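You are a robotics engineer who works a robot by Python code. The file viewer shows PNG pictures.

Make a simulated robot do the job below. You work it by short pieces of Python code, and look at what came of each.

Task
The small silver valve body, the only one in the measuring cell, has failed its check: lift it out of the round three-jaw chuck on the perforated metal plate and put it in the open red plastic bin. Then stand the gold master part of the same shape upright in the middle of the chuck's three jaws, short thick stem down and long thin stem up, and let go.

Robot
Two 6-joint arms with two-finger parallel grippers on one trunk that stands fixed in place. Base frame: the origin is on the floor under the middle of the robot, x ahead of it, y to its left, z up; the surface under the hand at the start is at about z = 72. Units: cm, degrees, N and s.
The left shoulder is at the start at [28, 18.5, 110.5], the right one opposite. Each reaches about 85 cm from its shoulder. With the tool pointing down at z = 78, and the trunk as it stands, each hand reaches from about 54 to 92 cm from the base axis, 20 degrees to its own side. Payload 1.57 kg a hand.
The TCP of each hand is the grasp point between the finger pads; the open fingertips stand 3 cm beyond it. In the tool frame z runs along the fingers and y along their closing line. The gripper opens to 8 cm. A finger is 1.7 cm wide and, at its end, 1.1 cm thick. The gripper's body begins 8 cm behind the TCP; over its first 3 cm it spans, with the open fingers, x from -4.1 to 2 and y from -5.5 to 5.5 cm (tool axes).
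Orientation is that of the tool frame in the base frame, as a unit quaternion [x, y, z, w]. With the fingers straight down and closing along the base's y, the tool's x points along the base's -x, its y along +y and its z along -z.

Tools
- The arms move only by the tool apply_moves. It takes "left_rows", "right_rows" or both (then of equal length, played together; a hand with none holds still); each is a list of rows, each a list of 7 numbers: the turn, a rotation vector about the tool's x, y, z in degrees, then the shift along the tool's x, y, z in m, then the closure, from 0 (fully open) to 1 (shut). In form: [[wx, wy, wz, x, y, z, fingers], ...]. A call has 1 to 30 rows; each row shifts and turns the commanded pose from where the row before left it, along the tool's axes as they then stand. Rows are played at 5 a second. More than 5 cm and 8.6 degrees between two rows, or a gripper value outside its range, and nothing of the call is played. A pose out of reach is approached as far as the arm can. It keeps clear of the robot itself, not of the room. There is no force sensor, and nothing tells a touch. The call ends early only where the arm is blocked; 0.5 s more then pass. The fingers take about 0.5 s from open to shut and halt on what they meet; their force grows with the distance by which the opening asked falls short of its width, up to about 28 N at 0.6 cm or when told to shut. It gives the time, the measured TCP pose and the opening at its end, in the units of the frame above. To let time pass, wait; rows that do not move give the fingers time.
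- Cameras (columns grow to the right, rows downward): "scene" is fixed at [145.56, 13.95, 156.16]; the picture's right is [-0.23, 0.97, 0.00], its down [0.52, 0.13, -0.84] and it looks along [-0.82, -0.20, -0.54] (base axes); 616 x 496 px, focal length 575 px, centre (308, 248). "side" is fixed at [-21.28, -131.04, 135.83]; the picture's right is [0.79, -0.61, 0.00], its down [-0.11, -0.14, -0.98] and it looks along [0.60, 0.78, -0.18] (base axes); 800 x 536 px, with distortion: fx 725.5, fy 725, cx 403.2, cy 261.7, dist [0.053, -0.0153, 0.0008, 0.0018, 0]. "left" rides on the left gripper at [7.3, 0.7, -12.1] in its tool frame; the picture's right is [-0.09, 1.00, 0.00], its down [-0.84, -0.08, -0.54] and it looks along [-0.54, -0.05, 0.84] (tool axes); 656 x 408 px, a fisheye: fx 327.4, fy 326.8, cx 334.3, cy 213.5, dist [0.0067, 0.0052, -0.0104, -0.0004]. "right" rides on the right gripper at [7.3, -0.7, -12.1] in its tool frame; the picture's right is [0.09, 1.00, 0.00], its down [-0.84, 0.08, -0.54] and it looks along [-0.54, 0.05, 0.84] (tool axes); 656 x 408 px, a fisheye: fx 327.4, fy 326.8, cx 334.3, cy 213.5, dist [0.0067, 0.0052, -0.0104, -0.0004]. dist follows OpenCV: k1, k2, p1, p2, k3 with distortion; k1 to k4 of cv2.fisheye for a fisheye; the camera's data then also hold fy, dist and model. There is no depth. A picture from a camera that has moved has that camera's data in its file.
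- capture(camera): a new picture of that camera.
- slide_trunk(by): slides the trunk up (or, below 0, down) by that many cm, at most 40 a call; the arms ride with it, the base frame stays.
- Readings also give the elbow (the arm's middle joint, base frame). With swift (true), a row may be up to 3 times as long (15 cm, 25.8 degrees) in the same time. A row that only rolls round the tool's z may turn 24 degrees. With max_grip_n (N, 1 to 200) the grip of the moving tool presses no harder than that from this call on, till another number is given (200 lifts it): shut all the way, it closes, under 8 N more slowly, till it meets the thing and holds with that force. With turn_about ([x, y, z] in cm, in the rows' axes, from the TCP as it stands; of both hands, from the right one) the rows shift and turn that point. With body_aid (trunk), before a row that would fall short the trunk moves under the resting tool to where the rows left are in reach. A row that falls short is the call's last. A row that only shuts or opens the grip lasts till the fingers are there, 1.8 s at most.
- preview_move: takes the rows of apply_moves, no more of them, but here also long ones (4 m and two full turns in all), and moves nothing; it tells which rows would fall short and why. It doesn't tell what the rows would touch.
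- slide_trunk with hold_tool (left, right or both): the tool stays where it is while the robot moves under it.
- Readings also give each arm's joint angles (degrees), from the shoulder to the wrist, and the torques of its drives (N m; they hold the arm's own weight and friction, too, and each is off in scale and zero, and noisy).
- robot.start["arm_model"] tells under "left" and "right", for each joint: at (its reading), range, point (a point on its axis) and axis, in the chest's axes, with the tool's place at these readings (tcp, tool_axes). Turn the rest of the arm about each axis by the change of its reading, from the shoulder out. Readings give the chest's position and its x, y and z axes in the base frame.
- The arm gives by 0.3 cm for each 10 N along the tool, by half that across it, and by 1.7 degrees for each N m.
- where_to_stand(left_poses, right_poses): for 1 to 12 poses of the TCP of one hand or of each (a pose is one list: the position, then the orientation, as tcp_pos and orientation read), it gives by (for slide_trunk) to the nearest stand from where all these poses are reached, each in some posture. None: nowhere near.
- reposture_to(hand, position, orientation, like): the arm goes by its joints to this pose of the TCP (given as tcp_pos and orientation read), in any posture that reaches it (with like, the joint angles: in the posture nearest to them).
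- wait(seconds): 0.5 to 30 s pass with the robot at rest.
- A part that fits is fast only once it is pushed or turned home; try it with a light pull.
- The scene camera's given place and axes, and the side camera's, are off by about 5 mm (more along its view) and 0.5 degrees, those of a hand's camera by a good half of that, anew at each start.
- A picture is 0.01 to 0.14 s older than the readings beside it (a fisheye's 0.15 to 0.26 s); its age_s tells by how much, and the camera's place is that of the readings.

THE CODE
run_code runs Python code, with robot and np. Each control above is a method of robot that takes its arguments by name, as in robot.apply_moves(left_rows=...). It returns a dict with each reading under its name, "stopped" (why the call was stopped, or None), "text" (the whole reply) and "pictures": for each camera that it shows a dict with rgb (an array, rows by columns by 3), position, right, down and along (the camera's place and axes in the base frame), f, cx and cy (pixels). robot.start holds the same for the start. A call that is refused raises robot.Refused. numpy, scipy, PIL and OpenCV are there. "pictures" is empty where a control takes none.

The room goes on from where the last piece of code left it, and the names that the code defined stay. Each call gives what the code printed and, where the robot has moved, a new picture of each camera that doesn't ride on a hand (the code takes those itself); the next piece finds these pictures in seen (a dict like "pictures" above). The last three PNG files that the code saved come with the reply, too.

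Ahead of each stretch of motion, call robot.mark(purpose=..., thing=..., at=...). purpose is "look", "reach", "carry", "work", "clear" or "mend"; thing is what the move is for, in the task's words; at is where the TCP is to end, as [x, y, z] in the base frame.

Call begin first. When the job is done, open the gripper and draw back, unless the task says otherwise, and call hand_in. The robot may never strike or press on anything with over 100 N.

Request:
begin()

```text
The code runs in /workdir/runs/start0.
time_s: 0.0
left_tcp_pos: [57.92, 18.6, 128.51]
left_orientation: [0.0, 1.0, 0.0, 0.0]
left_opening: 8.0
left_joint angles: [0.2, -3.4, 0.0, 85.6, 0.0, 97.8, -0.3]
left_joint torques: [-0.02, -6.29, 0.22, -4.77, -0.03, 0.0, -0.01]
left_elbow: [29.27, 18.51, 143.36]
right_tcp_pos: [56.3, -26.08, 133.45]
right_orientation: [0.0, 1.0, 0.0, 0.0]
right_opening: 8.0
right_joint angles: [15.0, -1.3, 0.0, 72.9, 0.0, 108.4, -15.0]
right_joint torques: [-0.16, -5.07, -0.24, -4.15, -0.02, -0.05, -0.01]
right_elbow: [30.7, -19.06, 143.49]
trunk travel left (down, up): [-70.0, 29.0]
chest position: [27.91, -0.0, 110.51]
chest axes: [[1.0, -0.0002, -0.0001], [0.0002, 1.0, 0.0], [0.0001, 0.0, 1.0]]
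at 0 s; pictures: scene, side
```

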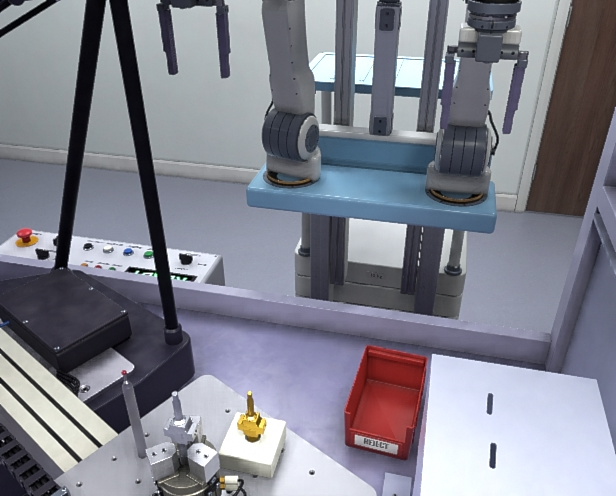

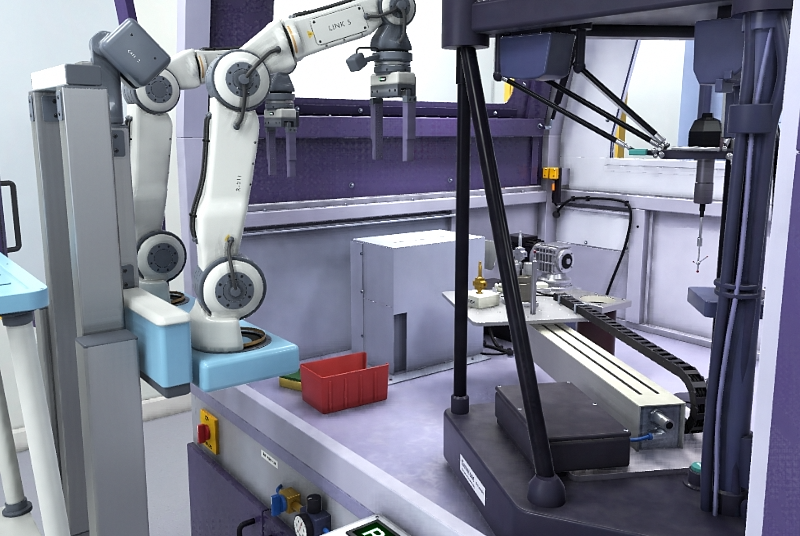

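```python
import numpy as np, cv2
from PIL import Image
print(robot.start.keys())
print(robot.start['arm_model'])
P={}
for c in ['scene','side','left','right']:
    r=robot.capture(camera=c)
    P[c]=r['pictures'][c]
    print(c,{k:v for k,v in P[c].items() if k!='rgb'})
def crop(p,x0,y0,x1,y1,s,name):
    im=Image.fromarray(p['rgb'] if isinstance(p,dict) else p).crop((x0,y0,x1,y1)).resize((int((x1-x0)*s),int((y1-y0)*s)),Image.BICUBIC)
    im.save(name); return im
crop(P['scene'],100,350,320,496,5,'a.png')
crop(P['side'],430,200,650,346,5,'b.png')
Image.fromarray(np.vstack([P['left']['rgb'],P['right']['rgb']])).save('c.png')
```

```text
dict_keys(['stopped', 'text', 'time_s', 'left_tcp_pos', 'left_orientation', 'left_opening', 'left_joint angles', 'left_joint torques', 'left_elbow', 'right_tcp_pos', 'right_orientation', 'right_opening', 'right_joint angles', 'right_joint torques', 'right_elbow', 'trunk travel left (down, up)', 'chest position', 'chest axes', 'pictures', 'arm_model'])
{'left': {'at': [0.25, -3.37, 0.0, 85.57, -0.01, 97.82, -0.26], 'range': [[-112.0, 112.0], [-18.0, 155.0], [0.0, 0.0], [2.0, 147.0], [-164.0, 164.0], [-115.0, 115.0], [-172.0, 172.0]], 'point': [[-0.01, 18.5, -9.99], [-0.01, 18.5, 0.01], [-0.59, 18.5, 9.85], [1.6, 18.51, 33.02], [10.36, 18.55, 37.81], [29.99, 18.63, 40.5], [29.99, 18.63, 33.5]], 'axis': [[-0.0001, 0.0, 1.0], [-0.0043, 1.0, 0.0], [0.0, 0.0, 0.0], [-0.0043, 1.0, 0.0], [-0.9907, -0.0042, -0.1359], [-0.0043, 1.0, 0.0001], [0.0001, -0.0001, 1.0]], 'slides': [False, False, False, False, False, False, False], 'tcp': [29.98, 18.63, 18.0], 'tool_axes': [[-1.0, 0.0002, 0.0001], [0.0002, 1.0, 0.0001], [-0.0001, 0.0001, -1.0]]}, 'right': {'at': [14.99, -1.31, 0.0, 72.92, 0.0, 108.39, -14.98], 'range': [[-112.0, 112.0], [-18.0, 155.0],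 [0.0, 0.0], [2.0, 147.0], [-164.0, 164.0], [-115.0, 115.0], [-172.0, 172.0]], 'point': [[-0.01, -18.5, -9.99], [-0.01, -18.5, 0.01], [-0.23, -18.44, 9.87], [2.69, -19.22, 32.94], [10.16, -21.22, 39.25], [28.32, -26.08, 45.51], [28.32, -26.08, 38.51]], 'axis': [[0.0001, 0.0, -1.0], [0.2586, 0.966, 0.0], [0.0, 0.0, 0.0], [0.2586, 0.966, 0.0], [0.9166, -0.2454, 0.3155], [0.2586, 0.966, -0.0001], [0.0, -0.0001, -1.0]], 'slides': [False, False, False, False, False, False, False], 'tcp': [28.32, -26.08, 23.01], 'tool_axes': [[-1.0, 0.0002, 0.0], [0.0002, 1.0, -0.0001], [0.0, -0.0001, -1.0]]}}
scene {'position': array([145.56,  13.95, 156.16]), 'right': array([-0.2344,  0.9721,  0.    ]), 'down': array([ 0.5203,  0.1255, -0.8447]), 'along': array([-0.8212, -0.198 , -0.5352]), 'f': 574.7, 'cx': 308.0, 'cy': 248.0, 'age_s': 0.074}
side {'position': array([ -21.28, -131.04,  135.83]), 'right': array([ 0.794 , -0.6079,  0.    ]), 'down': array([-0.1073, -0.1401, -0.9843]), 'along': array([ 0.5983,  0.7816, -0.1765]), 'f': 725.5, 'cx': 403.2, 'cy': 261.7, 'fy': 725.0, 'dist': array([ 0.053 , -0.0153,  0.0008,  0.0018,  0.    ]), 'model': 'radial', 'age_s': 0.039}
left {'position': array([ 50.8 ,  19.28, 140.63]), 'right': array([ 0.0944,  0.9955, -0.001 ]), 'down': array([ 0.8374, -0.0789,  0.5409]), 'along': array([ 0.5383, -0.052 , -0.8411]), 'f': 327.4, 'cx': 334.3, 'cy': 213.5, 'fy': 326.8, 'dist': array([ 0.0067,  0.0052, -0.0104, -0.0004]), 'model': 'fisheye', 'age_s': 0.215}
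right {'position': array([ 49.17, -26.84, 145.56]), 'right': array([-0.0911,  0.9959,  0.0021]), 'down': array([0.8371, 0.0755, 0.5419]), 'along': array([ 0.5394,  0.0511, -0.8405]), 'f': 327.4, 'cx': 334.3, 'cy': 213.5, 'fy': 326.8, 'dist': array([ 0.0067,  0.0052, -0.0104, -0.0004]), 'model': 'fisheye', 'age_s': 0.17}
at 0 s; pictures: a.png, b.png, c.png
```

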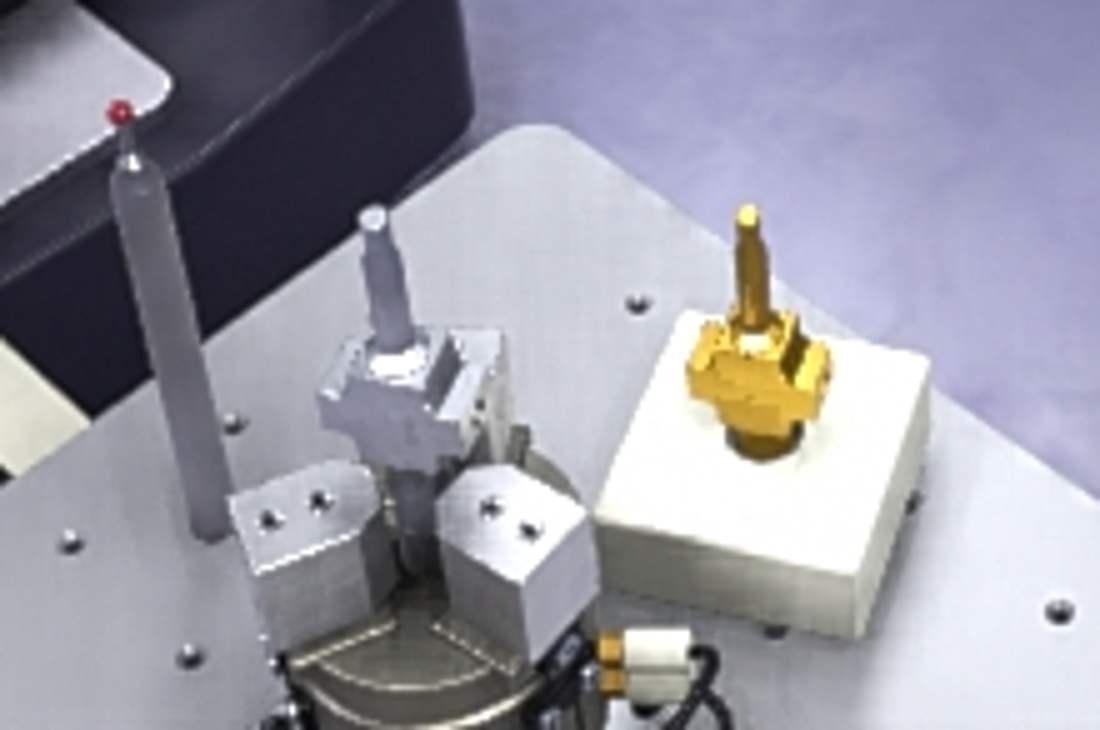

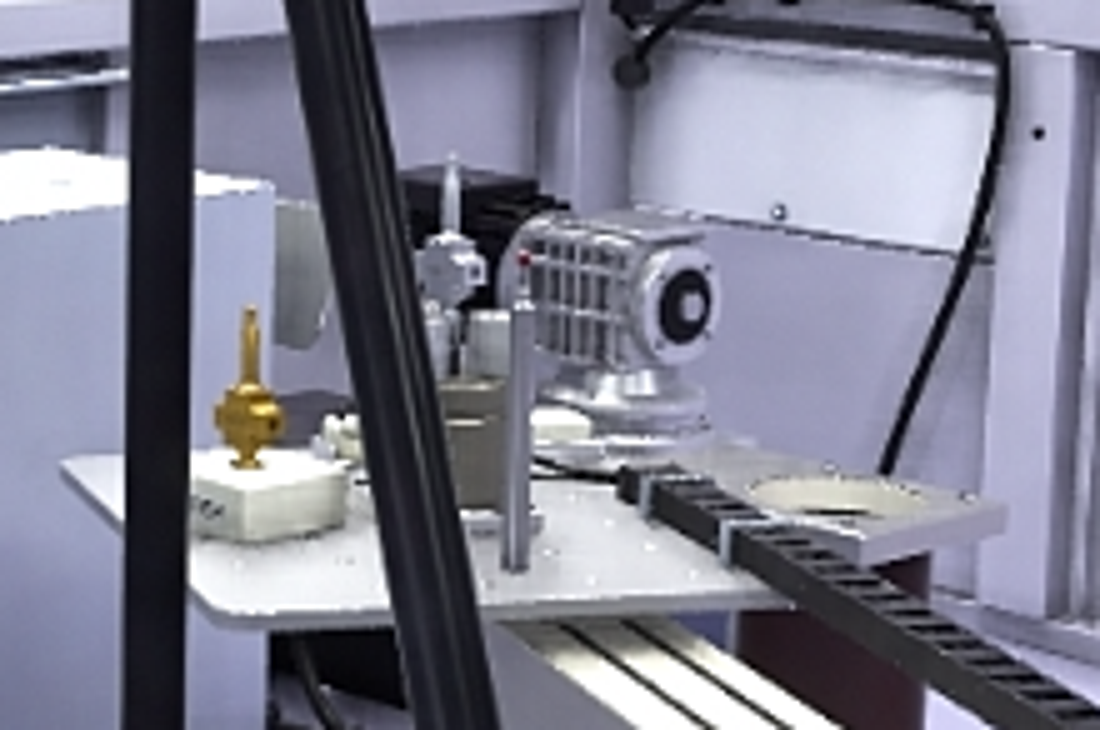

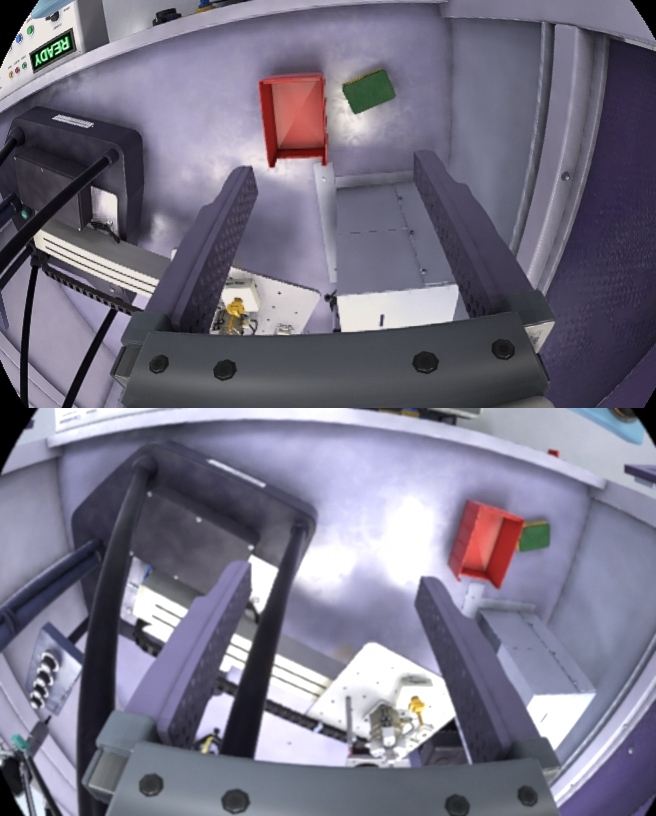

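```python
def ray(p,u,v):
    f=p['f'];fy=p.get('fy',f)
    K=np.array([[f,0,p['cx']],[0,fy,p['cy']],[0,0,1.]])
    pt=np.array([[[u,v]]],float)
    m=p.get('model')
    if m=='fisheye':
        x=(u-p['cx'])/f;y=(v-p['cy'])/fy
        td=np.hypot(x,y);k=p['dist'];t=td
        for i in range(30):
            t=td/(1+k[0]*t**2+k[1]*t**4+k[2]*t**6+k[3]*t**8)
        d=np.array([np.sin(t)*x/td,np.sin(t)*y/td,np.cos(t)])
    elif m=='radial':
        n=cv2.undistortPoints(pt,K,np.array(p['dist']))[0,0];d=np.array([n[0],n[1],1])
    else:
        d=np.array([(u-p['cx'])/f,(v-p['cy'])/fy,1])
    w=d[0]*np.array(p['right'])+d[1]*np.array(p['down'])+d[2]*np.array(p['along'])
    return np.array(p['position'],float),w/np.linalg.norm(w)
def proj(p,X):
    X=np.atleast_2d(np.array(X,float))-np.array(p['position'])
    c=np.stack([X@p['right'],X@p['down'],X@p['along']],1)
    f=p['f'];fy=p.get('fy',f);m=p.get('model')
    if m=='fisheye':
        r=np.hypot(c[:,0],c[:,1]);t=np.arctan2(r,c[:,2]);k=p['dist']
        td=t*(1+k[0]*t**2+k[1]*t**4+k[2]*t**6+k[3]*t**8)
        x=td*c[:,0]/r;y=td*c[:,1]/r
    else:
        x=c[:,0]/c[:,2];y=c[:,1]/c[:,2]
        if m=='radial':
            k1,k2,p1,p2,k3=p['dist'];r2=x*x+y*y;s=1+k1*r2+k2*r2**2+k3*r2**3
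            x,y=x*s+2*p1*x*y+p2*(r2+2*x*x),y*s+p1*(r2+2*y*y)+2*p2*x*y
    return np.stack([x*f+p['cx'],y*fy+p['cy']],1)
def tri(obs):
    A=np.zeros((3,3));b=np.zeros(3);rs=[]
    for p,u,v in obs:
        o,d=ray(p,u,v);M=np.eye(3)-np.outer(d,d);A+=M;b+=M@o;rs.append((o,M))
    X=np.linalg.solve(A,b)
    return X.round(2),[round(float(np.linalg.norm(M@(X-o))),2) for o,M in rs]
def onz(p,u,v,z):
    o,d=ray(p,u,v);return (o+d*(z-o[2])/d[2]).round(2)
S,D=P['scene'],P['side']
def sc(x,y): return (S,100+x/5-.5,350+y/5-.5)
def sd(x,y): return (D,430+x/5-.5,200+y/5-.5)
print('gold tip',tri([sc(748,214),sd(250,308)]))
print('silver tip',tri([sc(374,217),sd(453,157)]))
print('ruby',tri([sc(120,112),sd(524,259)]))
print('post base',tri([sc(212,530),sd(514,568)]))
print('gold base',tri([sc(763,438),sd(248,466)]))
crop(P['right'],320,220,480,360,6,'a.png')
crop(P['left'],180,240,340,340,6,'b.png')
crop(P['side'],260,320,420,430,6,'c.png')
```

```text
gold tip (array([ 99.44,  -4.25, 104.69]), [0.23, 0.23])
silver tip (array([107.95,  -9.15, 111.99]), [0.11, 0.11])
ruby (array([103.44, -18.02, 108.58]), [0.1, 0.1])
post base (array([103.51, -18.06,  93.89]), [0.19, 0.19])
gold base (array([99.55, -4.24, 96.79]), [0.25, 0.25])
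at 0 s; pictures: a.png, b.png, c.png
```

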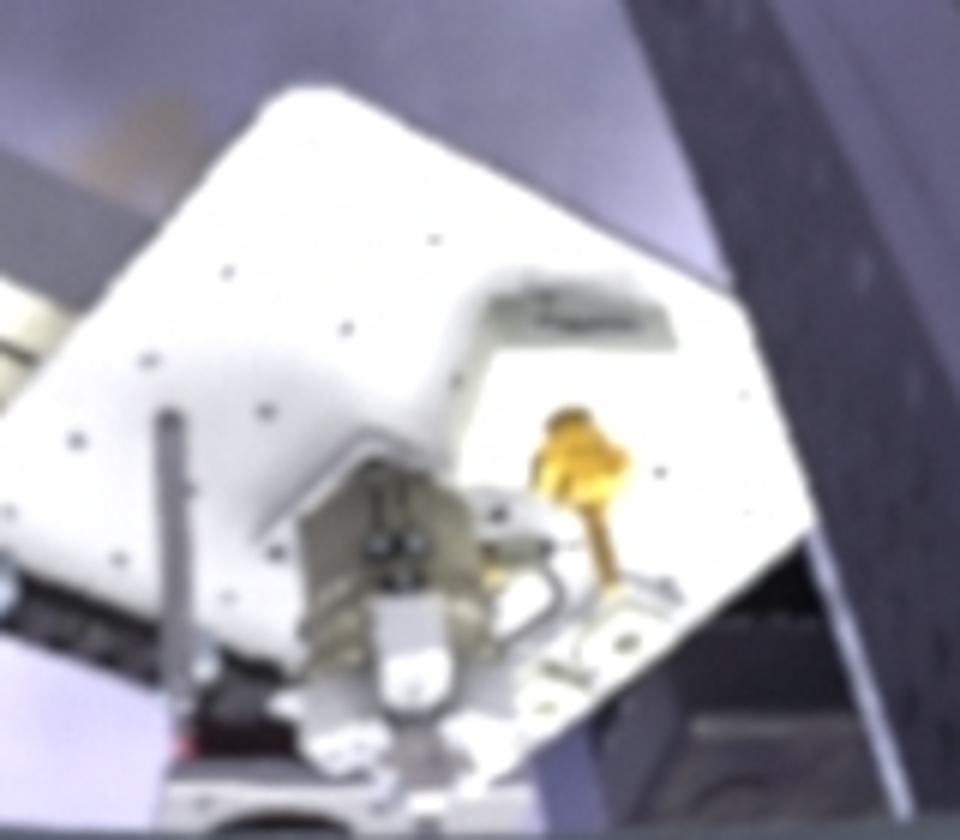

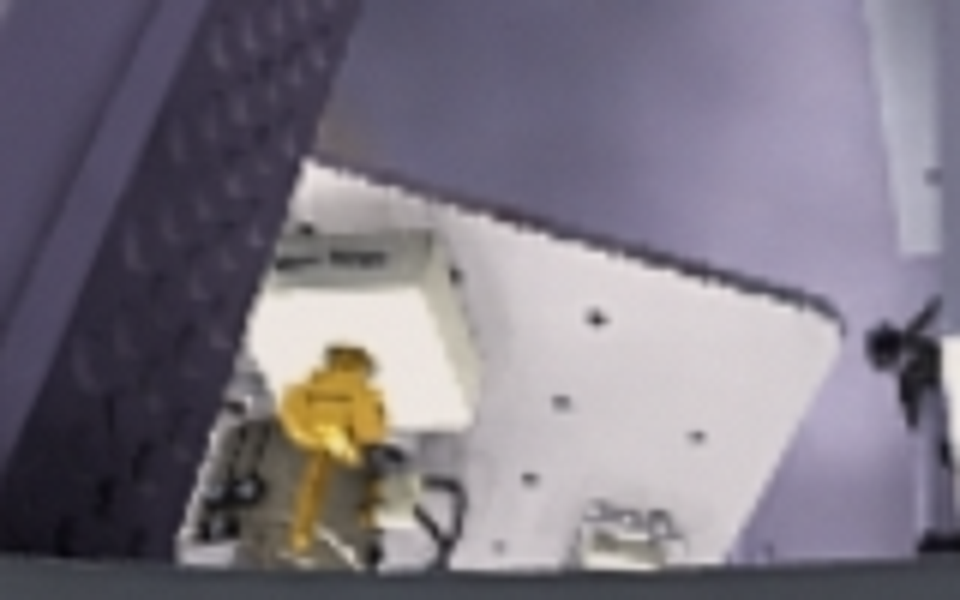

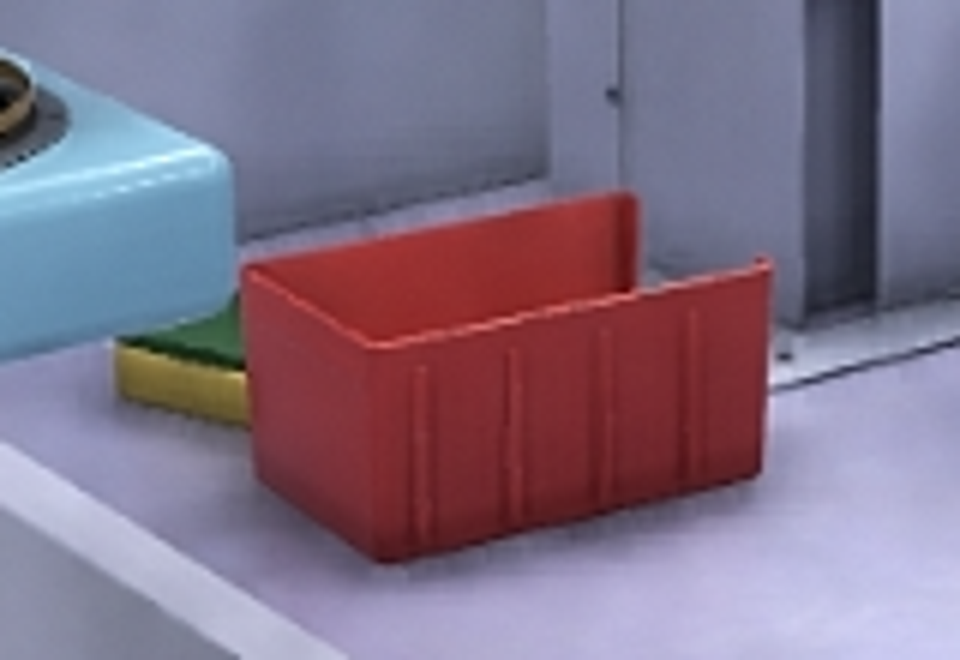

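```python
R0,L0=P['right'],P['left']
print('strut1 base',tri([(S,173,330),(D,460,398),(R0,301,524-408)]))
print('strut2 base',tri([(S,62,268),(D,547,480),(R0,146,465-408)]))
# strut line through planes
def plane(p,a,b):
    o,d1=ray(p,*a);_,d2=ray(p,*b);n=np.cross(d1,d2);return n/np.linalg.norm(n),o
def line_at(pl,z):
    A=np.array([n[:2] for n,o in pl]);b=np.array([n@o-n[2]*z for n,o in pl]);return np.linalg.lstsq(A,b,rcond=None)[0].round(1)
pl=[plane(S,(172,325),(120,5)),plane(D,(460,395),(462,50))]
for z in [90,110,130,150]:print('s1',z,line_at(pl,z))
pl=[plane(S,(62,262),(95,5)),plane(D,(545,475),(468,50))]
for z in [90,110,130,150]:print('s2',z,line_at(pl,z))
def sb(x,y): return (D,260+x/6-.5,320+y/6-.5)
print('bin near-right',tri([(S,367,347),sb(372,347),(L0,260,80)]))
print('bin near-left',tri([(S,427,357),sb(245,268),(L0,325,74)]))
print('bin far-right',tri([(S,346,411),sb(768,262),(L0,270,166)]))
print('bin far-left',tri([(S,413,428),sb(630,193),(L0,327,164)]))
for c in [(690,310),(930,357),(862,574),(594,522)]:
    print('block',onz(*sc(*c),96.8))
print('plate corner',onz(*sc(540,125),93.9),onz(S,376,492,93.9))
print('box', tri([(S,432,356),(D,365,244)]))
crop(S,140,380,230,496,9,'a.png')
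crop(S,210,380,300,496,9,'b.png')
crop(D,460,220,560,320,10,'c.png')
```

```text
strut1 base (array([ 68.17, -31.47,  84.05]), [0.9, 1.16, 1.21])
strut2 base (array([ 55.79, -63.91,  84.58]), [0.46, 0.97, 0.92])
s1 90 [ 68.7 -31.4]
s1 110 [ 68.3 -31.7]
s1 130 [ 67.8 -31.9]
s1 150 [ 67.4 -32.2]
s2 90 [ 58.8 -60.2]
s2 110 [ 62.1 -50.9]
s2 130 [ 65.4 -41.6]
s2 150 [ 68.7 -32.3]
bin near-right (array([59.73,  5.12, 80.18]), [1.01, 0.78, 0.85])
bin near-left (array([60.34, 16.81, 80.22]), [0.69, 0.77, 0.92])
bin far-right (array([77.32,  4.01, 80.44]), [0.73, 0.65, 0.77])
bin far-left (array([78.3 , 15.5 , 80.26]), [0.6, 0.7, 0.8])
block [96.23 -7.6  96.8 ]
block [96.27 -0.96 96.8 ]
block [103.07  -0.79  96.8 ]
block [103.18  -7.64  96.8 ]
plate corner [ 88.09 -15.44  93.9 ] [101.81  11.88  93.9 ]
box (array([ 84.24,  18.45, 105.28]), [3.54, 3.54])
at 0 s; pictures: a.png, b.png, c.png
```

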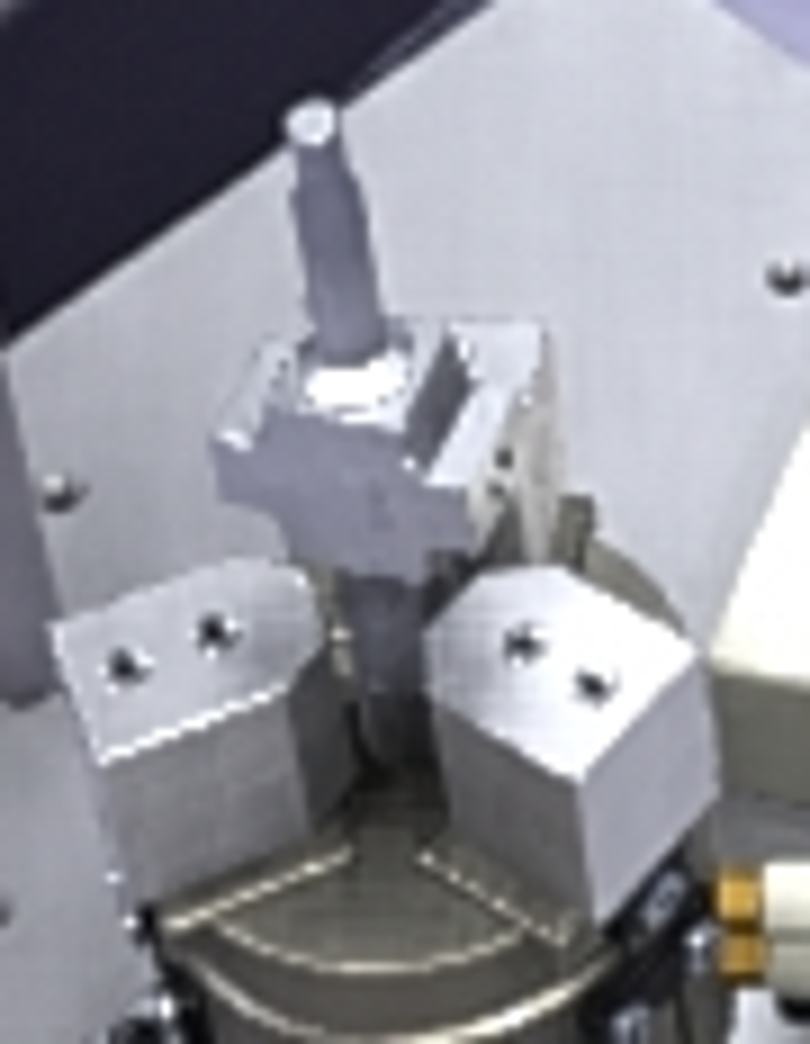

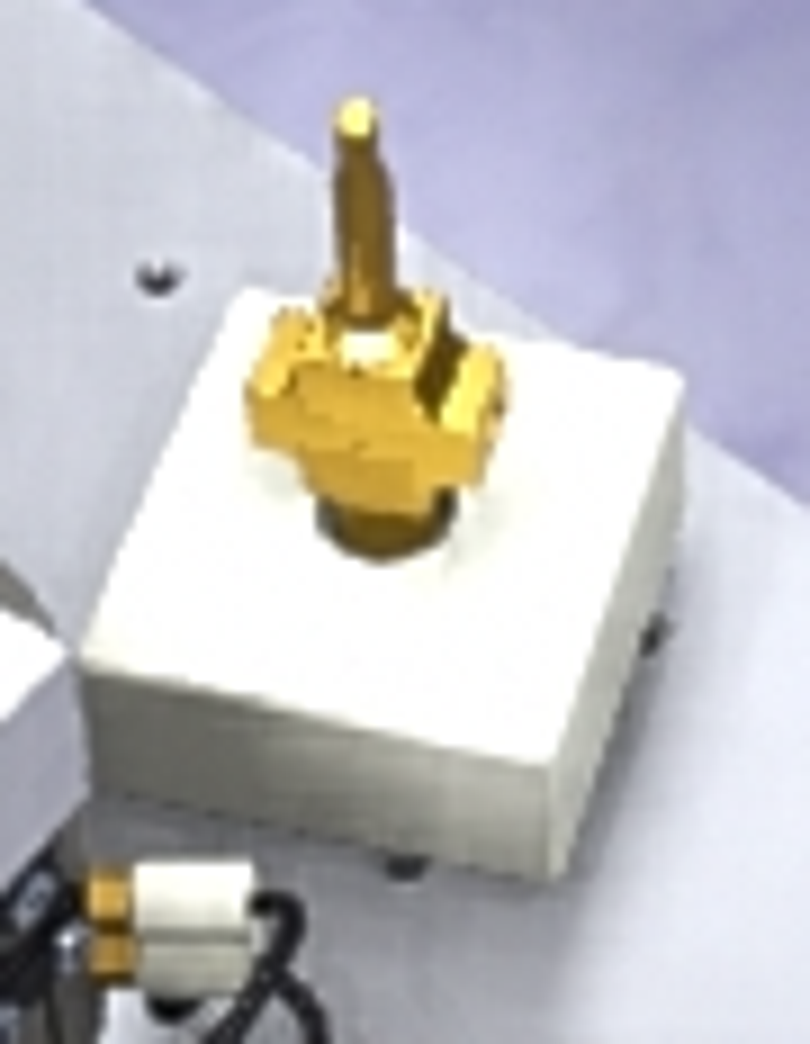

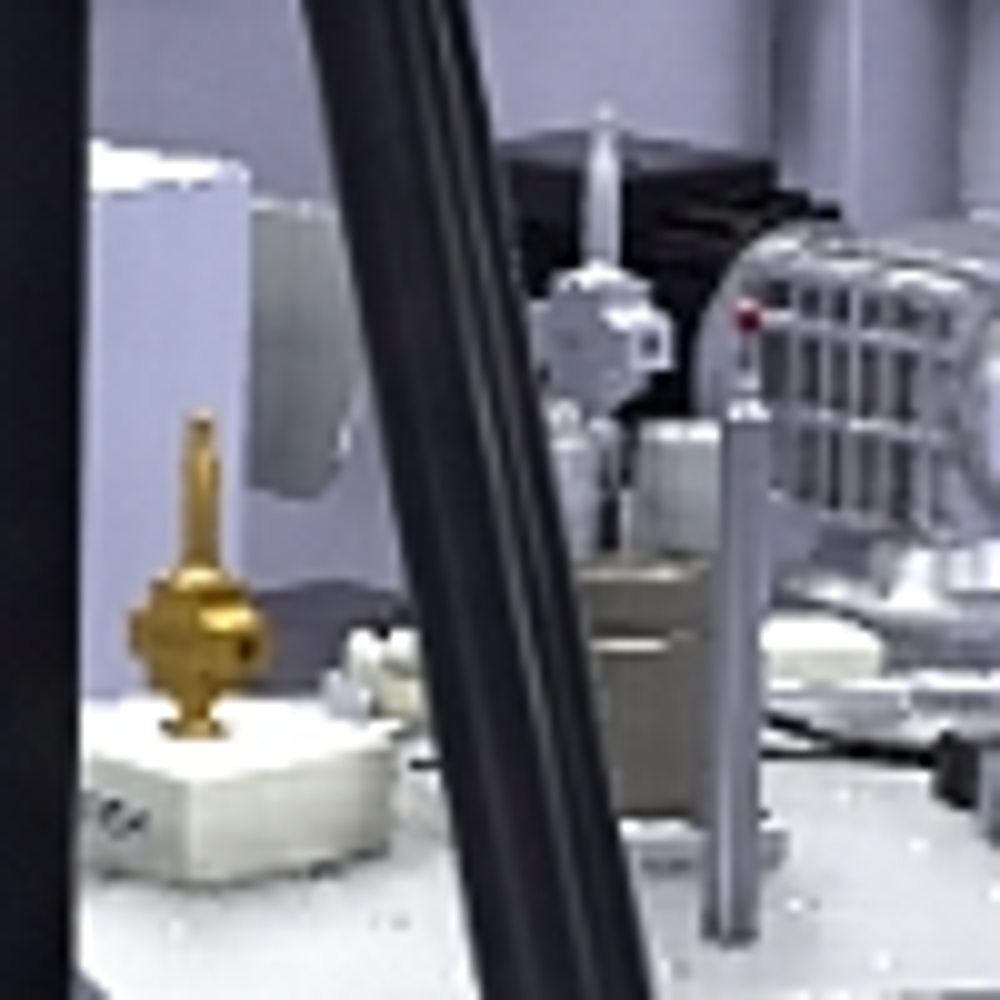

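```python
from scipy.spatial.transform import Rotation as Rot, Slerp
from scipy.optimize import least_squares
print('box corner',tri([(S,432,356),(L0,338,297)]), tri([(S,597,377),(L0,457,285)]))
def s9(x,y,x0=140): return (S,x0+x/9-.5,380+y/9-.5)
print('silver wings',onz(*s9(218,440),107.1),onz(*s9(472,520),107.1))
print('gold wings',onz(*s9(248,397,210),99.8),onz(*s9(485,437,210),99.8))
def Rp(pitch,yaw=0):
    return Rot.from_euler('z',yaw,degrees=True)*Rot.from_euler('y',90+pitch,degrees=True)
AM=robot.start['arm_model']['right']
def fk(q,chest=np.array([27.91,0,110.51])):
    R=Rot.identity();t=np.zeros(3);pts=[]
    for i in range(7):
        ax=np.array(AM['axis'][i]);p=np.array(AM['point'][i])
        pts.append(R.apply(p)+t+chest)
        if np.linalg.norm(ax)<.5: continue
        r=Rot.from_rotvec(ax/np.linalg.norm(ax)*np.radians(q[i]-AM['at'][i]))
        t=R.apply(p-r.apply(p))+t;R=R*r
    return R.apply(AM['tcp'])+t+chest,R*Rot.from_matrix(np.array(AM['tool_axes']).T),pts
def ik(p,R,q0):
    def f(x):
        q=np.insert(x,2,0);a,b,_=fk(q)
        return np.r_[a-p,(b.inv()*R).as_rotvec()*30,(x-np.delete(q0,2))*1e-4]
    s=least_squares(f,np.delete(q0,2));return np.insert(s.x,2,0),np.linalg.norm(s.fun[:6])
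cmd={'p':np.array(robot.start['right_tcp_pos'],float),'R':Rot.from_quat(robot.start['right_orientation']),'g':0.0}
def mkrows(poses):
    p,R=cmd['p'],cmd['R'];rows=[]
    for (p2,R2,g) in poses:
        rows.append([*np.degrees((R.inv()*R2).as_rotvec()),*(R.inv().apply(np.array(p2)-p)/100),g]);p,R=np.array(p2),R2
    return [[float(v) for v in r] for r in rows]
def ease(n):
    t=np.arange(1,n+1)/n;return (1-np.cos(np.pi*t))/2
def bez(pts,s):
    pts=[np.array(p,float) for p in pts]
    while len(pts)>1: pts=[a*(1-s)+b*s for a,b in zip(pts[:-1],pts[1:])]
    return pts[0]
def check(poses,q0):
    q=np.array(q0,float);rows=mkrows(poses)
    for (p,R,g),r in zip(poses,rows):
        q,e=ik(p,R,q);pts=fk(q)[2]
        print(np.round(p,1),'step %.1f %.1f'%(np.linalg.norm(r[3:6])*100,np.linalg.norm(r[:3])),q.round(0),'e%.2f'%e,'elb',pts[3].round(0),'wr',pts[5].round(0))
    return q
def go(poses,**kw):
    global last
    last=robot.apply_moves(right_rows=mkrows(poses),**kw)
    cmd['p'],cmd['R'],cmd['g']=np.array(poses[-1][0],float),poses[-1][1],poses[-1][2]
    Rm=Rot.from_quat(last['right_orientation'])
    print('stopped',last['stopped'],'t',last['time_s'],'tcp',last['right_tcp_pos'],'cmd',cmd['p'].round(2),'rot err',np.degrees((Rm*cmd['R'].inv()).as_rotvec()).round(2),'open',last['right_opening'])
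    print('q',last['right_joint angles'],'tq',last['right_joint torques'],'chest',last['chest position'])
    return last
zt=Rp(30).apply([0,0,1]);print(zt,Rp(90).as_quat())
silver=np.array([107.95,-9.15,106.6]);gold=np.array([99.5,-4.25,99.3])
pre=silver-zt*13.5
poses=[(bez([cmd['p'],[60,-13,131],pre-zt*12,pre],s),Rp(90-60*s),0.3*s) for s in ease(18)]
q=check(poses,robot.start['right_joint angles'])
for X in [silver-zt*1.5,silver-zt*1.5+[0,0,4.5],gold-zt*1.5+[0,0,12],gold-zt*1.5+[0,0,4],gold-zt*1.5]:
    q,e=ik(X,Rp(30),q);print(X.round(1),q.round(0),e)
print(robot.preview_move(right_rows=mkrows(poses+[(silver-zt*1.5,Rp(30),.3),(silver-zt*1.5+[0,0,4.5],Rp(30),.3)]))['text'])
crop(D,300,0,600,200,3,'a.png')
```

```text
box corner (array([ 88.95,  16.37, 105.42]), [0.16, 0.16]) (array([ 88.58,  35.69, 105.76]), [0.41, 0.41])
silver wings [108.84 -10.73 107.1 ] [109.22  -7.34 107.1 ]
gold wings [100.57  -5.92  99.8 ] [100.46  -2.55  99.8 ]
[ 0.8660254  0.        -0.5      ] [0.000000e+00 1.000000e+00 0.000000e+00 6.123234e-17]
[ 56.4 -25.8 133.4] step 0.3 0.5 [ 14.  -2.   0.  74.   0. 108. -14.] e0.00 elb [ 30. -19. 143.] wr [ 56. -26. 156.]
[ 56.7 -24.9 133.2] step 0.9 1.4 [ 13.  -3.   0.  75.   0. 106. -13.] e0.00 elb [ 30. -19. 144.] wr [ 56. -25. 156.]
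[ 57.3 -23.6 132.8] step 1.5 2.2 [ 10.  -4.   0.  77.   1. 103. -10.] e0.00 elb [ 29. -19. 144.] wr [ 56. -24. 155.]
[ 58.4 -21.9 132.2] step 2.1 3.0 [ 7. -5.  0. 80.  1. 98. -7.] e0.00 elb [ 29. -19. 144.] wr [ 56. -22. 155.]
[ 60.2 -19.9 131.3] step 2.8 3.7 [ 3. -5.  0. 83.  1. 92. -3.] e0.00 elb [ 28. -19. 144.] wr [ 56. -20. 153.]
[ 62.6 -17.9 130.1] step 3.4 4.3 [-1. -5.  0. 85. -0. 84.  1.] e0.00 elb [ 29. -18. 144.] wr [ 57. -18. 152.]
[ 65.8 -16.  128.6] step 4.0 4.7 [-5. -3.  0. 88. -2. 76.  5.] e0.00 elb [ 30. -18. 144.] wr [ 58. -16. 150.]
[ 69.6 -14.2 126.7] step 4.5 5.1 [-8. -0.  0. 90. -3. 66.  8.] e0.00 elb [ 31. -18. 143.] wr [ 60. -14. 147.]
[ 73.8 -12.7 124.7] step 4.9 5.2 [-9.  4.  0. 91. -6. 56. 11.] e0.00 elb [ 34. -18. 143.] wr [ 63. -13. 144.]
[ 78.1 -11.5 122.6] step 5.0 5.2 [-11.   9.   0.  91.  -9.  46.  15.] e0.00 elb [ 36. -17. 142.] wr [ 65. -12. 141.]
[ 82.3 -10.6 120.6] step 4.8 5.1 [-11.  14.   0.  90. -12.  37.  18.] e0.00 elb [ 39. -16. 141.] wr [ 68. -11. 138.]
[ 86.2 -10.  118.7] step 4.3 4.7 [-11.  20.   0.  88. -17.  29.  23.] e0.00 elb [ 42. -16. 140.] wr [ 70. -10. 135.]
[ 89.4  -9.5 117. ] step 3.7 4.3 [-11.  25.   0.  87. -24.  22.  30.] e0.00 elb [ 44. -15. 139.] wr [ 72. -10. 132.]
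[ 92.   -9.3 115.7] step 3.0 3.7 [-11.  29.   0.  85. -33.  17.  39.] e0.00 elb [ 46. -15. 138.] wr [ 74.  -9. 129.]
[ 94.   -9.2 114.6] step 2.2 3.0 [-11.  32.   0.  83. -45.  13.  51.] e0.00 elb [ 48. -15. 136.] wr [ 75.  -9. 127.]
[ 95.3  -9.2 113.9] step 1.5 2.2 [-11.  34.   0.  82. -59.  11.  64.] e0.00 elb [ 49. -14. 136.] wr [ 76.  -9. 126.]
[ 96.   -9.2 113.5] step 0.9 1.4 [-11.  36.   0.  82. -69.  10.  74.] e0.00 elb [ 50. -14. 135.] wr [ 77.  -9. 125.]
[ 96.3  -9.2 113.4] step 0.3 0.5 [-11.  36.   0.  81. -73.  10.  78.] e0.00 elb [ 50. -14. 135.] wr [ 77.  -9. 125.]
[106.7  -9.2 107.4] [ -9.  63.   0.  41. -26.  18.  30.] 1.4136863491024897e-05
[106.7  -9.2 111.8] [ -9.  62.   0.  35. -19.  25.  22.] 2.0924125715487093e-06
[ 98.2  -4.2 112. ] [-16.  43.   0.  72. -66.  15.  73.] 1.6683730618264157e-05
[ 98.2  -4.2 104. ] [ -16.   49.    0.   77. -109.   14.  118.] 1.3967591906644546e-05
[ 98.2  -4.2 100. ] [ -16.   53.    0.   78. -125.   17.  134.] 4.001796123211848e-06
every row is in reach
at 0 s; pictures: scene, side, a.png
```

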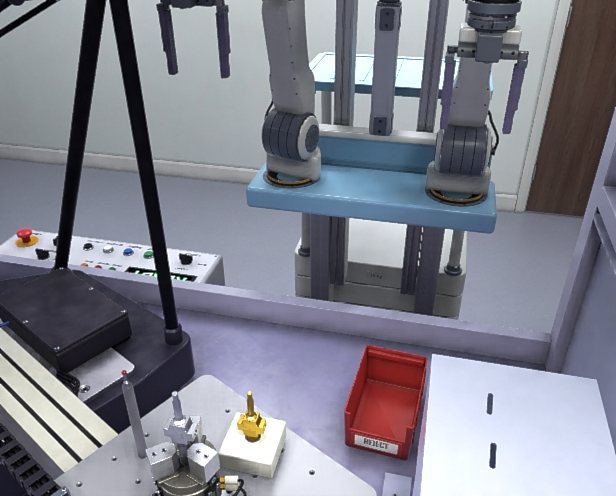

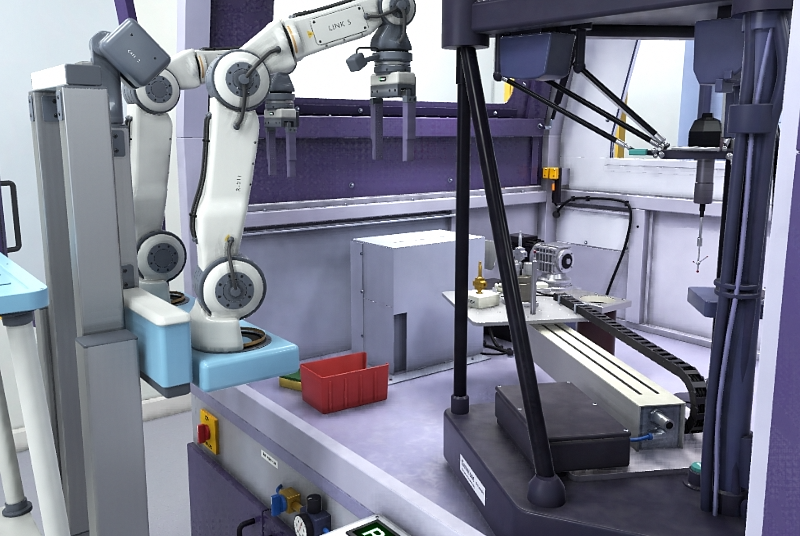

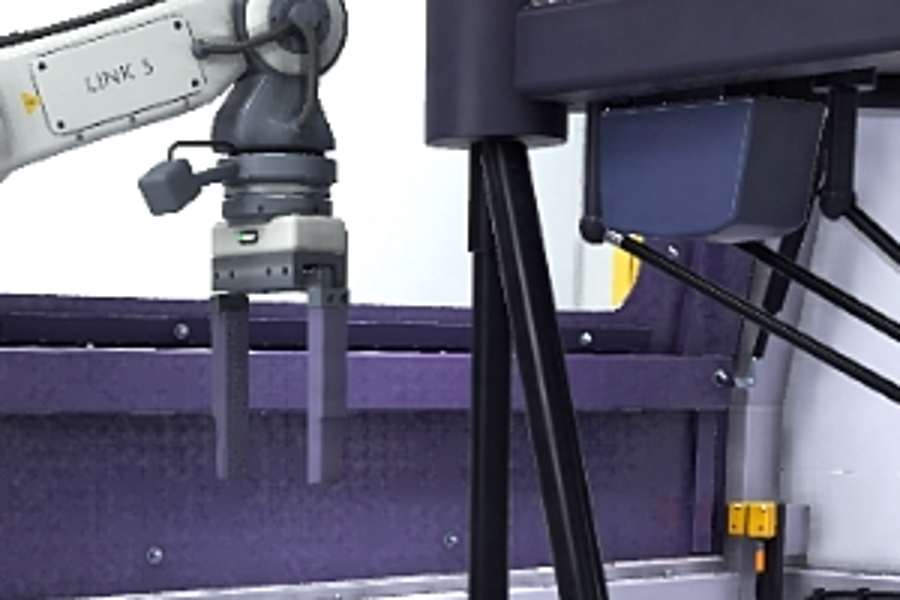

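```python
robot.mark(purpose='reach',thing='silver valve body',at=[float(v) for v in (silver-zt*1.5).round(1)])
poses=[(bez([cmd['p'],[60,-12,131],pre-zt*12,pre],s),Rp(90-52*s),0.25*s) for s in ease(20)]
go(poses)
def snap(names=('right','scene','side')):
    out={}
    for c in names:
        r=robot.capture(camera=c);out[c]=r['pictures'][c]
    out['p']=np.array(r['right_tcp_pos']);out['R']=Rot.from_quat(r['right_orientation']);out['open']=r['right_opening']
    return out
V1=snap()
print(V1['p'],V1['R'].as_quat(),V1['right']['position'])
crop(V1['right'],0,0,656,408,2,'a.png')
print(proj(V1['right'],[[107.95,-9.15,112],[99.44,-4.25,104.7],[103.44,-18.02,108.58]]))
```

```text
stopped None t 4.5 tcp [96.24, -9.25, 113.43] cmd [ 96.26  -9.15 113.35] rot err [ 0.2   0.05 -0.16] open 6.07
q [-10.5, 37.7, 0.0, 73.2, -25.6, 19.5, 31.0] tq [-0.03, -13.83, -0.3, -4.97, -0.29, -0.81, 0.01] chest [27.91, 0.01, 110.51]
Traceback (most recent call last):
  File "code5", line 11, in <module>
    V1=snap()
  File "code5", line 9, in snap
    out['p']=np.array(r['right_tcp_pos']);out['R']=Rot.from_quat(r['right_orientation']);out['open']=r['right_opening']
                      ~^^^^^^^^^^^^^^^^^
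KeyError: 'right_tcp_pos'
at 5 s; pictures: scene, side
```

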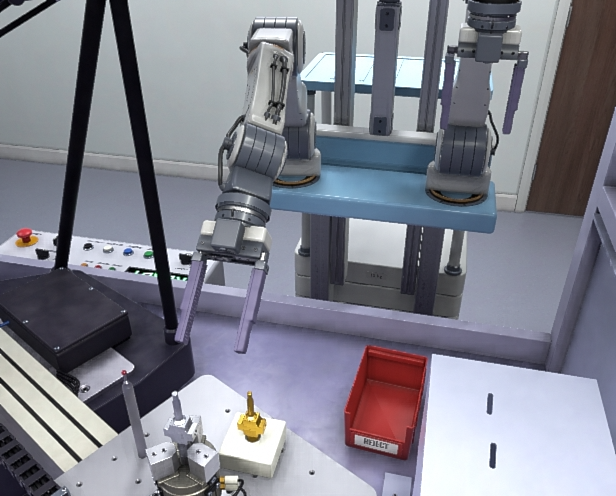

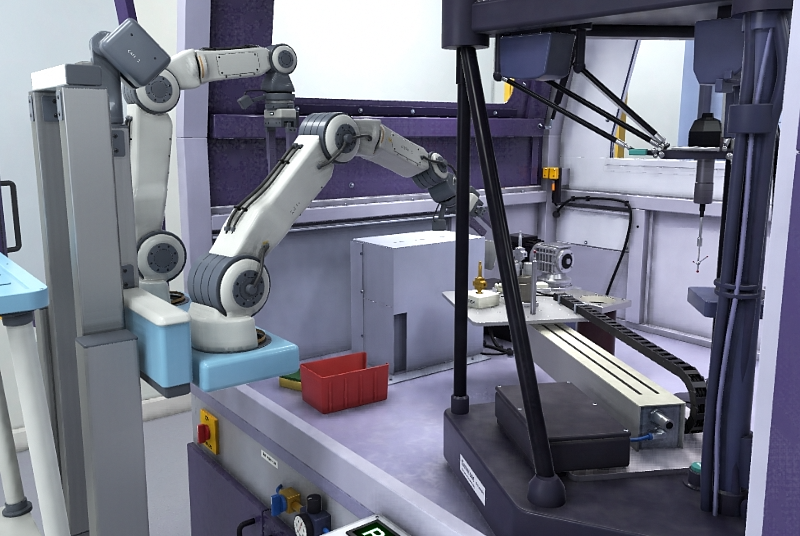

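```python
def snap(names=('right','scene','side')):
    out={}
    for c in names:
        r=robot.capture(camera=c);out[c]=r['pictures'][c]
    out['p']=np.array(last['right_tcp_pos']);out['R']=Rot.from_quat(last['right_orientation']);out['open']=last['right_opening']
    return out
V1=snap()
print(V1['p'],V1['R'].as_quat(),V1['right']['position'])
crop(V1['right'],0,0,656,408,2,'a.png')
crop(V1['right'],230,40,460,240,5,'b.png')
print(proj(V1['right'],[[107.95,-9.15,112],[99.44,-4.25,104.7],[103.44,-18.02,108.58]]))
```

```text
[ 96.24  -9.25 113.43] [0.00199995 0.89897753 0.00099998 0.43798905] [ 82.27 -10.02 115.09]
[[330.61113363 205.19657365]
 [425.49580183  77.63856995]
 [210.02360542 139.67975116]]
at 5 s; pictures: a.png, b.png
```

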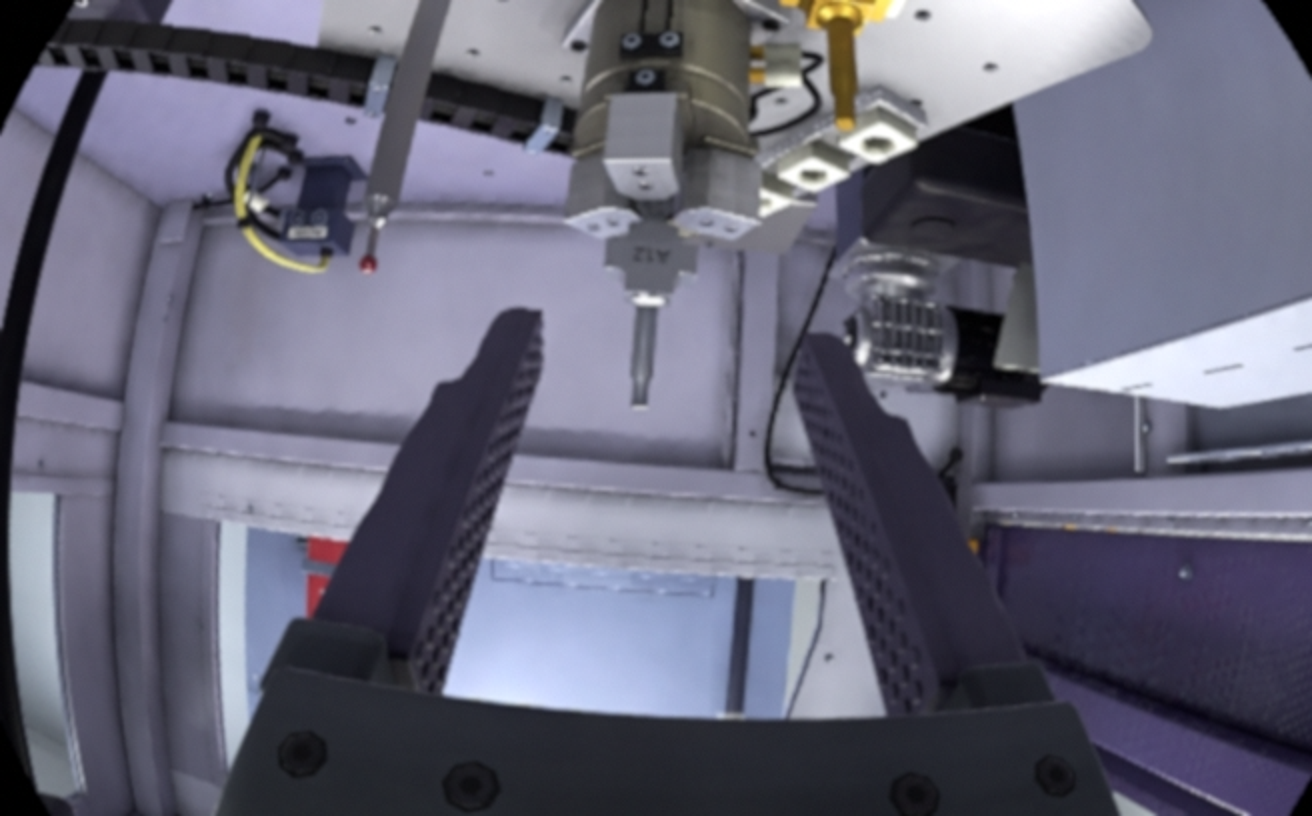

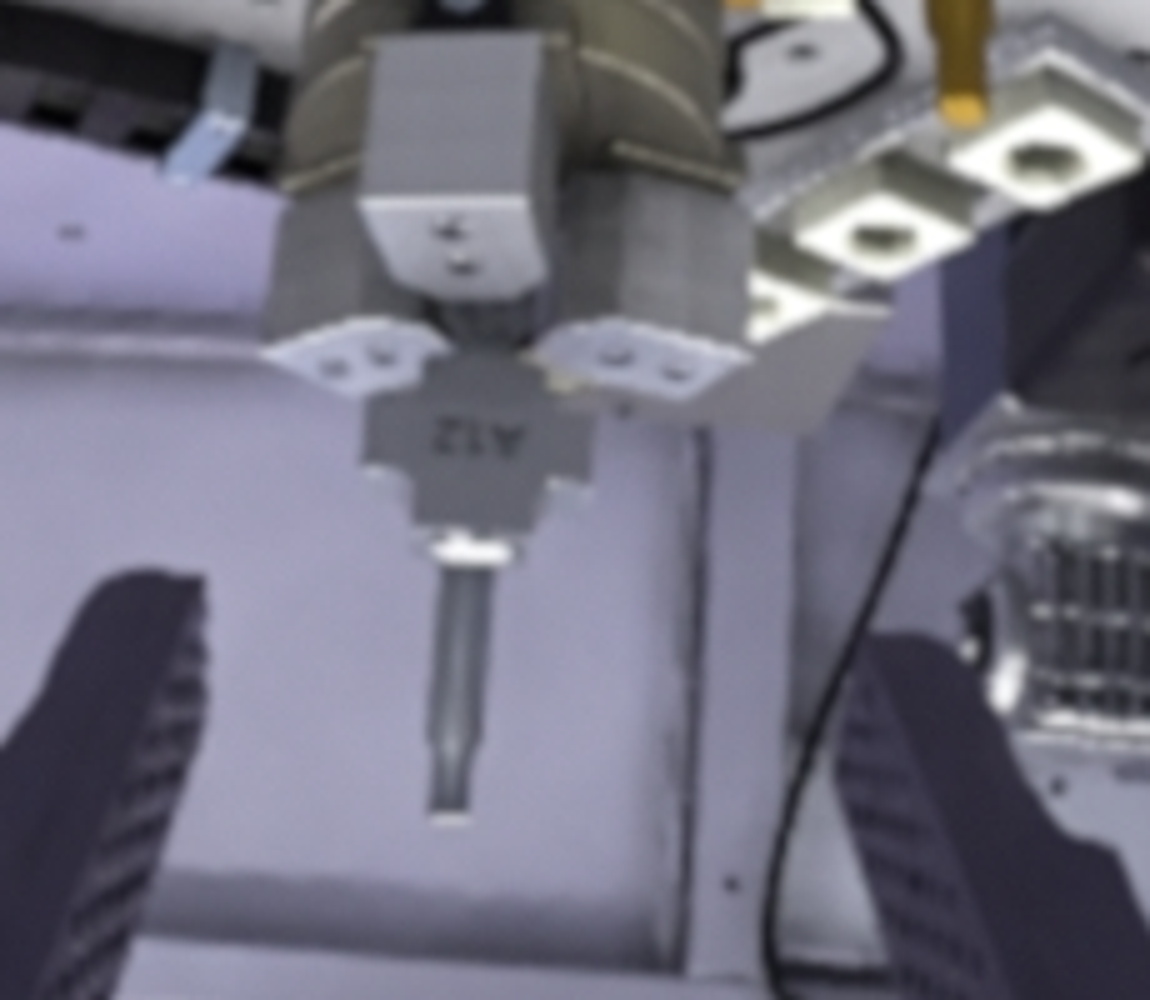

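```python
def tool2base(V,x): return V['p']+V['R'].apply(x)
def fingerpts(V):
    h=V['open']/2
    return [tool2base(V,[x,s*y,3]) for s in (-1,1) for x in (-.85,.85) for y in (h,h+1.1)]
def cropm(p,x0,y0,x1,y1,s,name,pts=None,gamma=1,grid=False):
    a=(255*(p['rgb']/255.)**gamma).astype(np.uint8)
    im=np.array(Image.fromarray(a).crop((x0,y0,x1,y1)).resize((int((x1-x0)*s),int((y1-y0)*s)),Image.BICUBIC)).copy()
    if pts is not None:
        for u,v in proj(p,pts):
            cv2.circle(im,(int(round((u+.5-x0)*s)),int(round((v+.5-y0)*s))),3,(0,255,0),-1)
    Image.fromarray(im).save(name)
cropm(V1['scene'],160,300,270,370,10,'a.png',fingerpts(V1))
cropm(V1['right'],230,130,450,230,6,'b.png',fingerpts(V1),gamma=.6)
cropm(V1['right'],160,0,520,150,4,'c.png')
print(proj(V1['scene'],fingerpts(V1)).round(1));print(proj(V1['right'],fingerpts(V1)).round(1))
```

```text
[[182.3 330.9]
 [173.5 329.5]
 [187.3 333.9]
 [178.8 332.5]
 [231.6 339.1]
 [240.7 340.6]
 [235.5 341.9]
 [244.5 343.4]]
[[277.7 185.5]
 [257.2 184. ]
 [278.1 155.7]
 [256.7 154.3]
 [392.3 195.1]
 [412.  197. ]
 [398.2 166.2]
 [418.7 168.5]]
at 5 s; pictures: a.png, b.png, c.png
```

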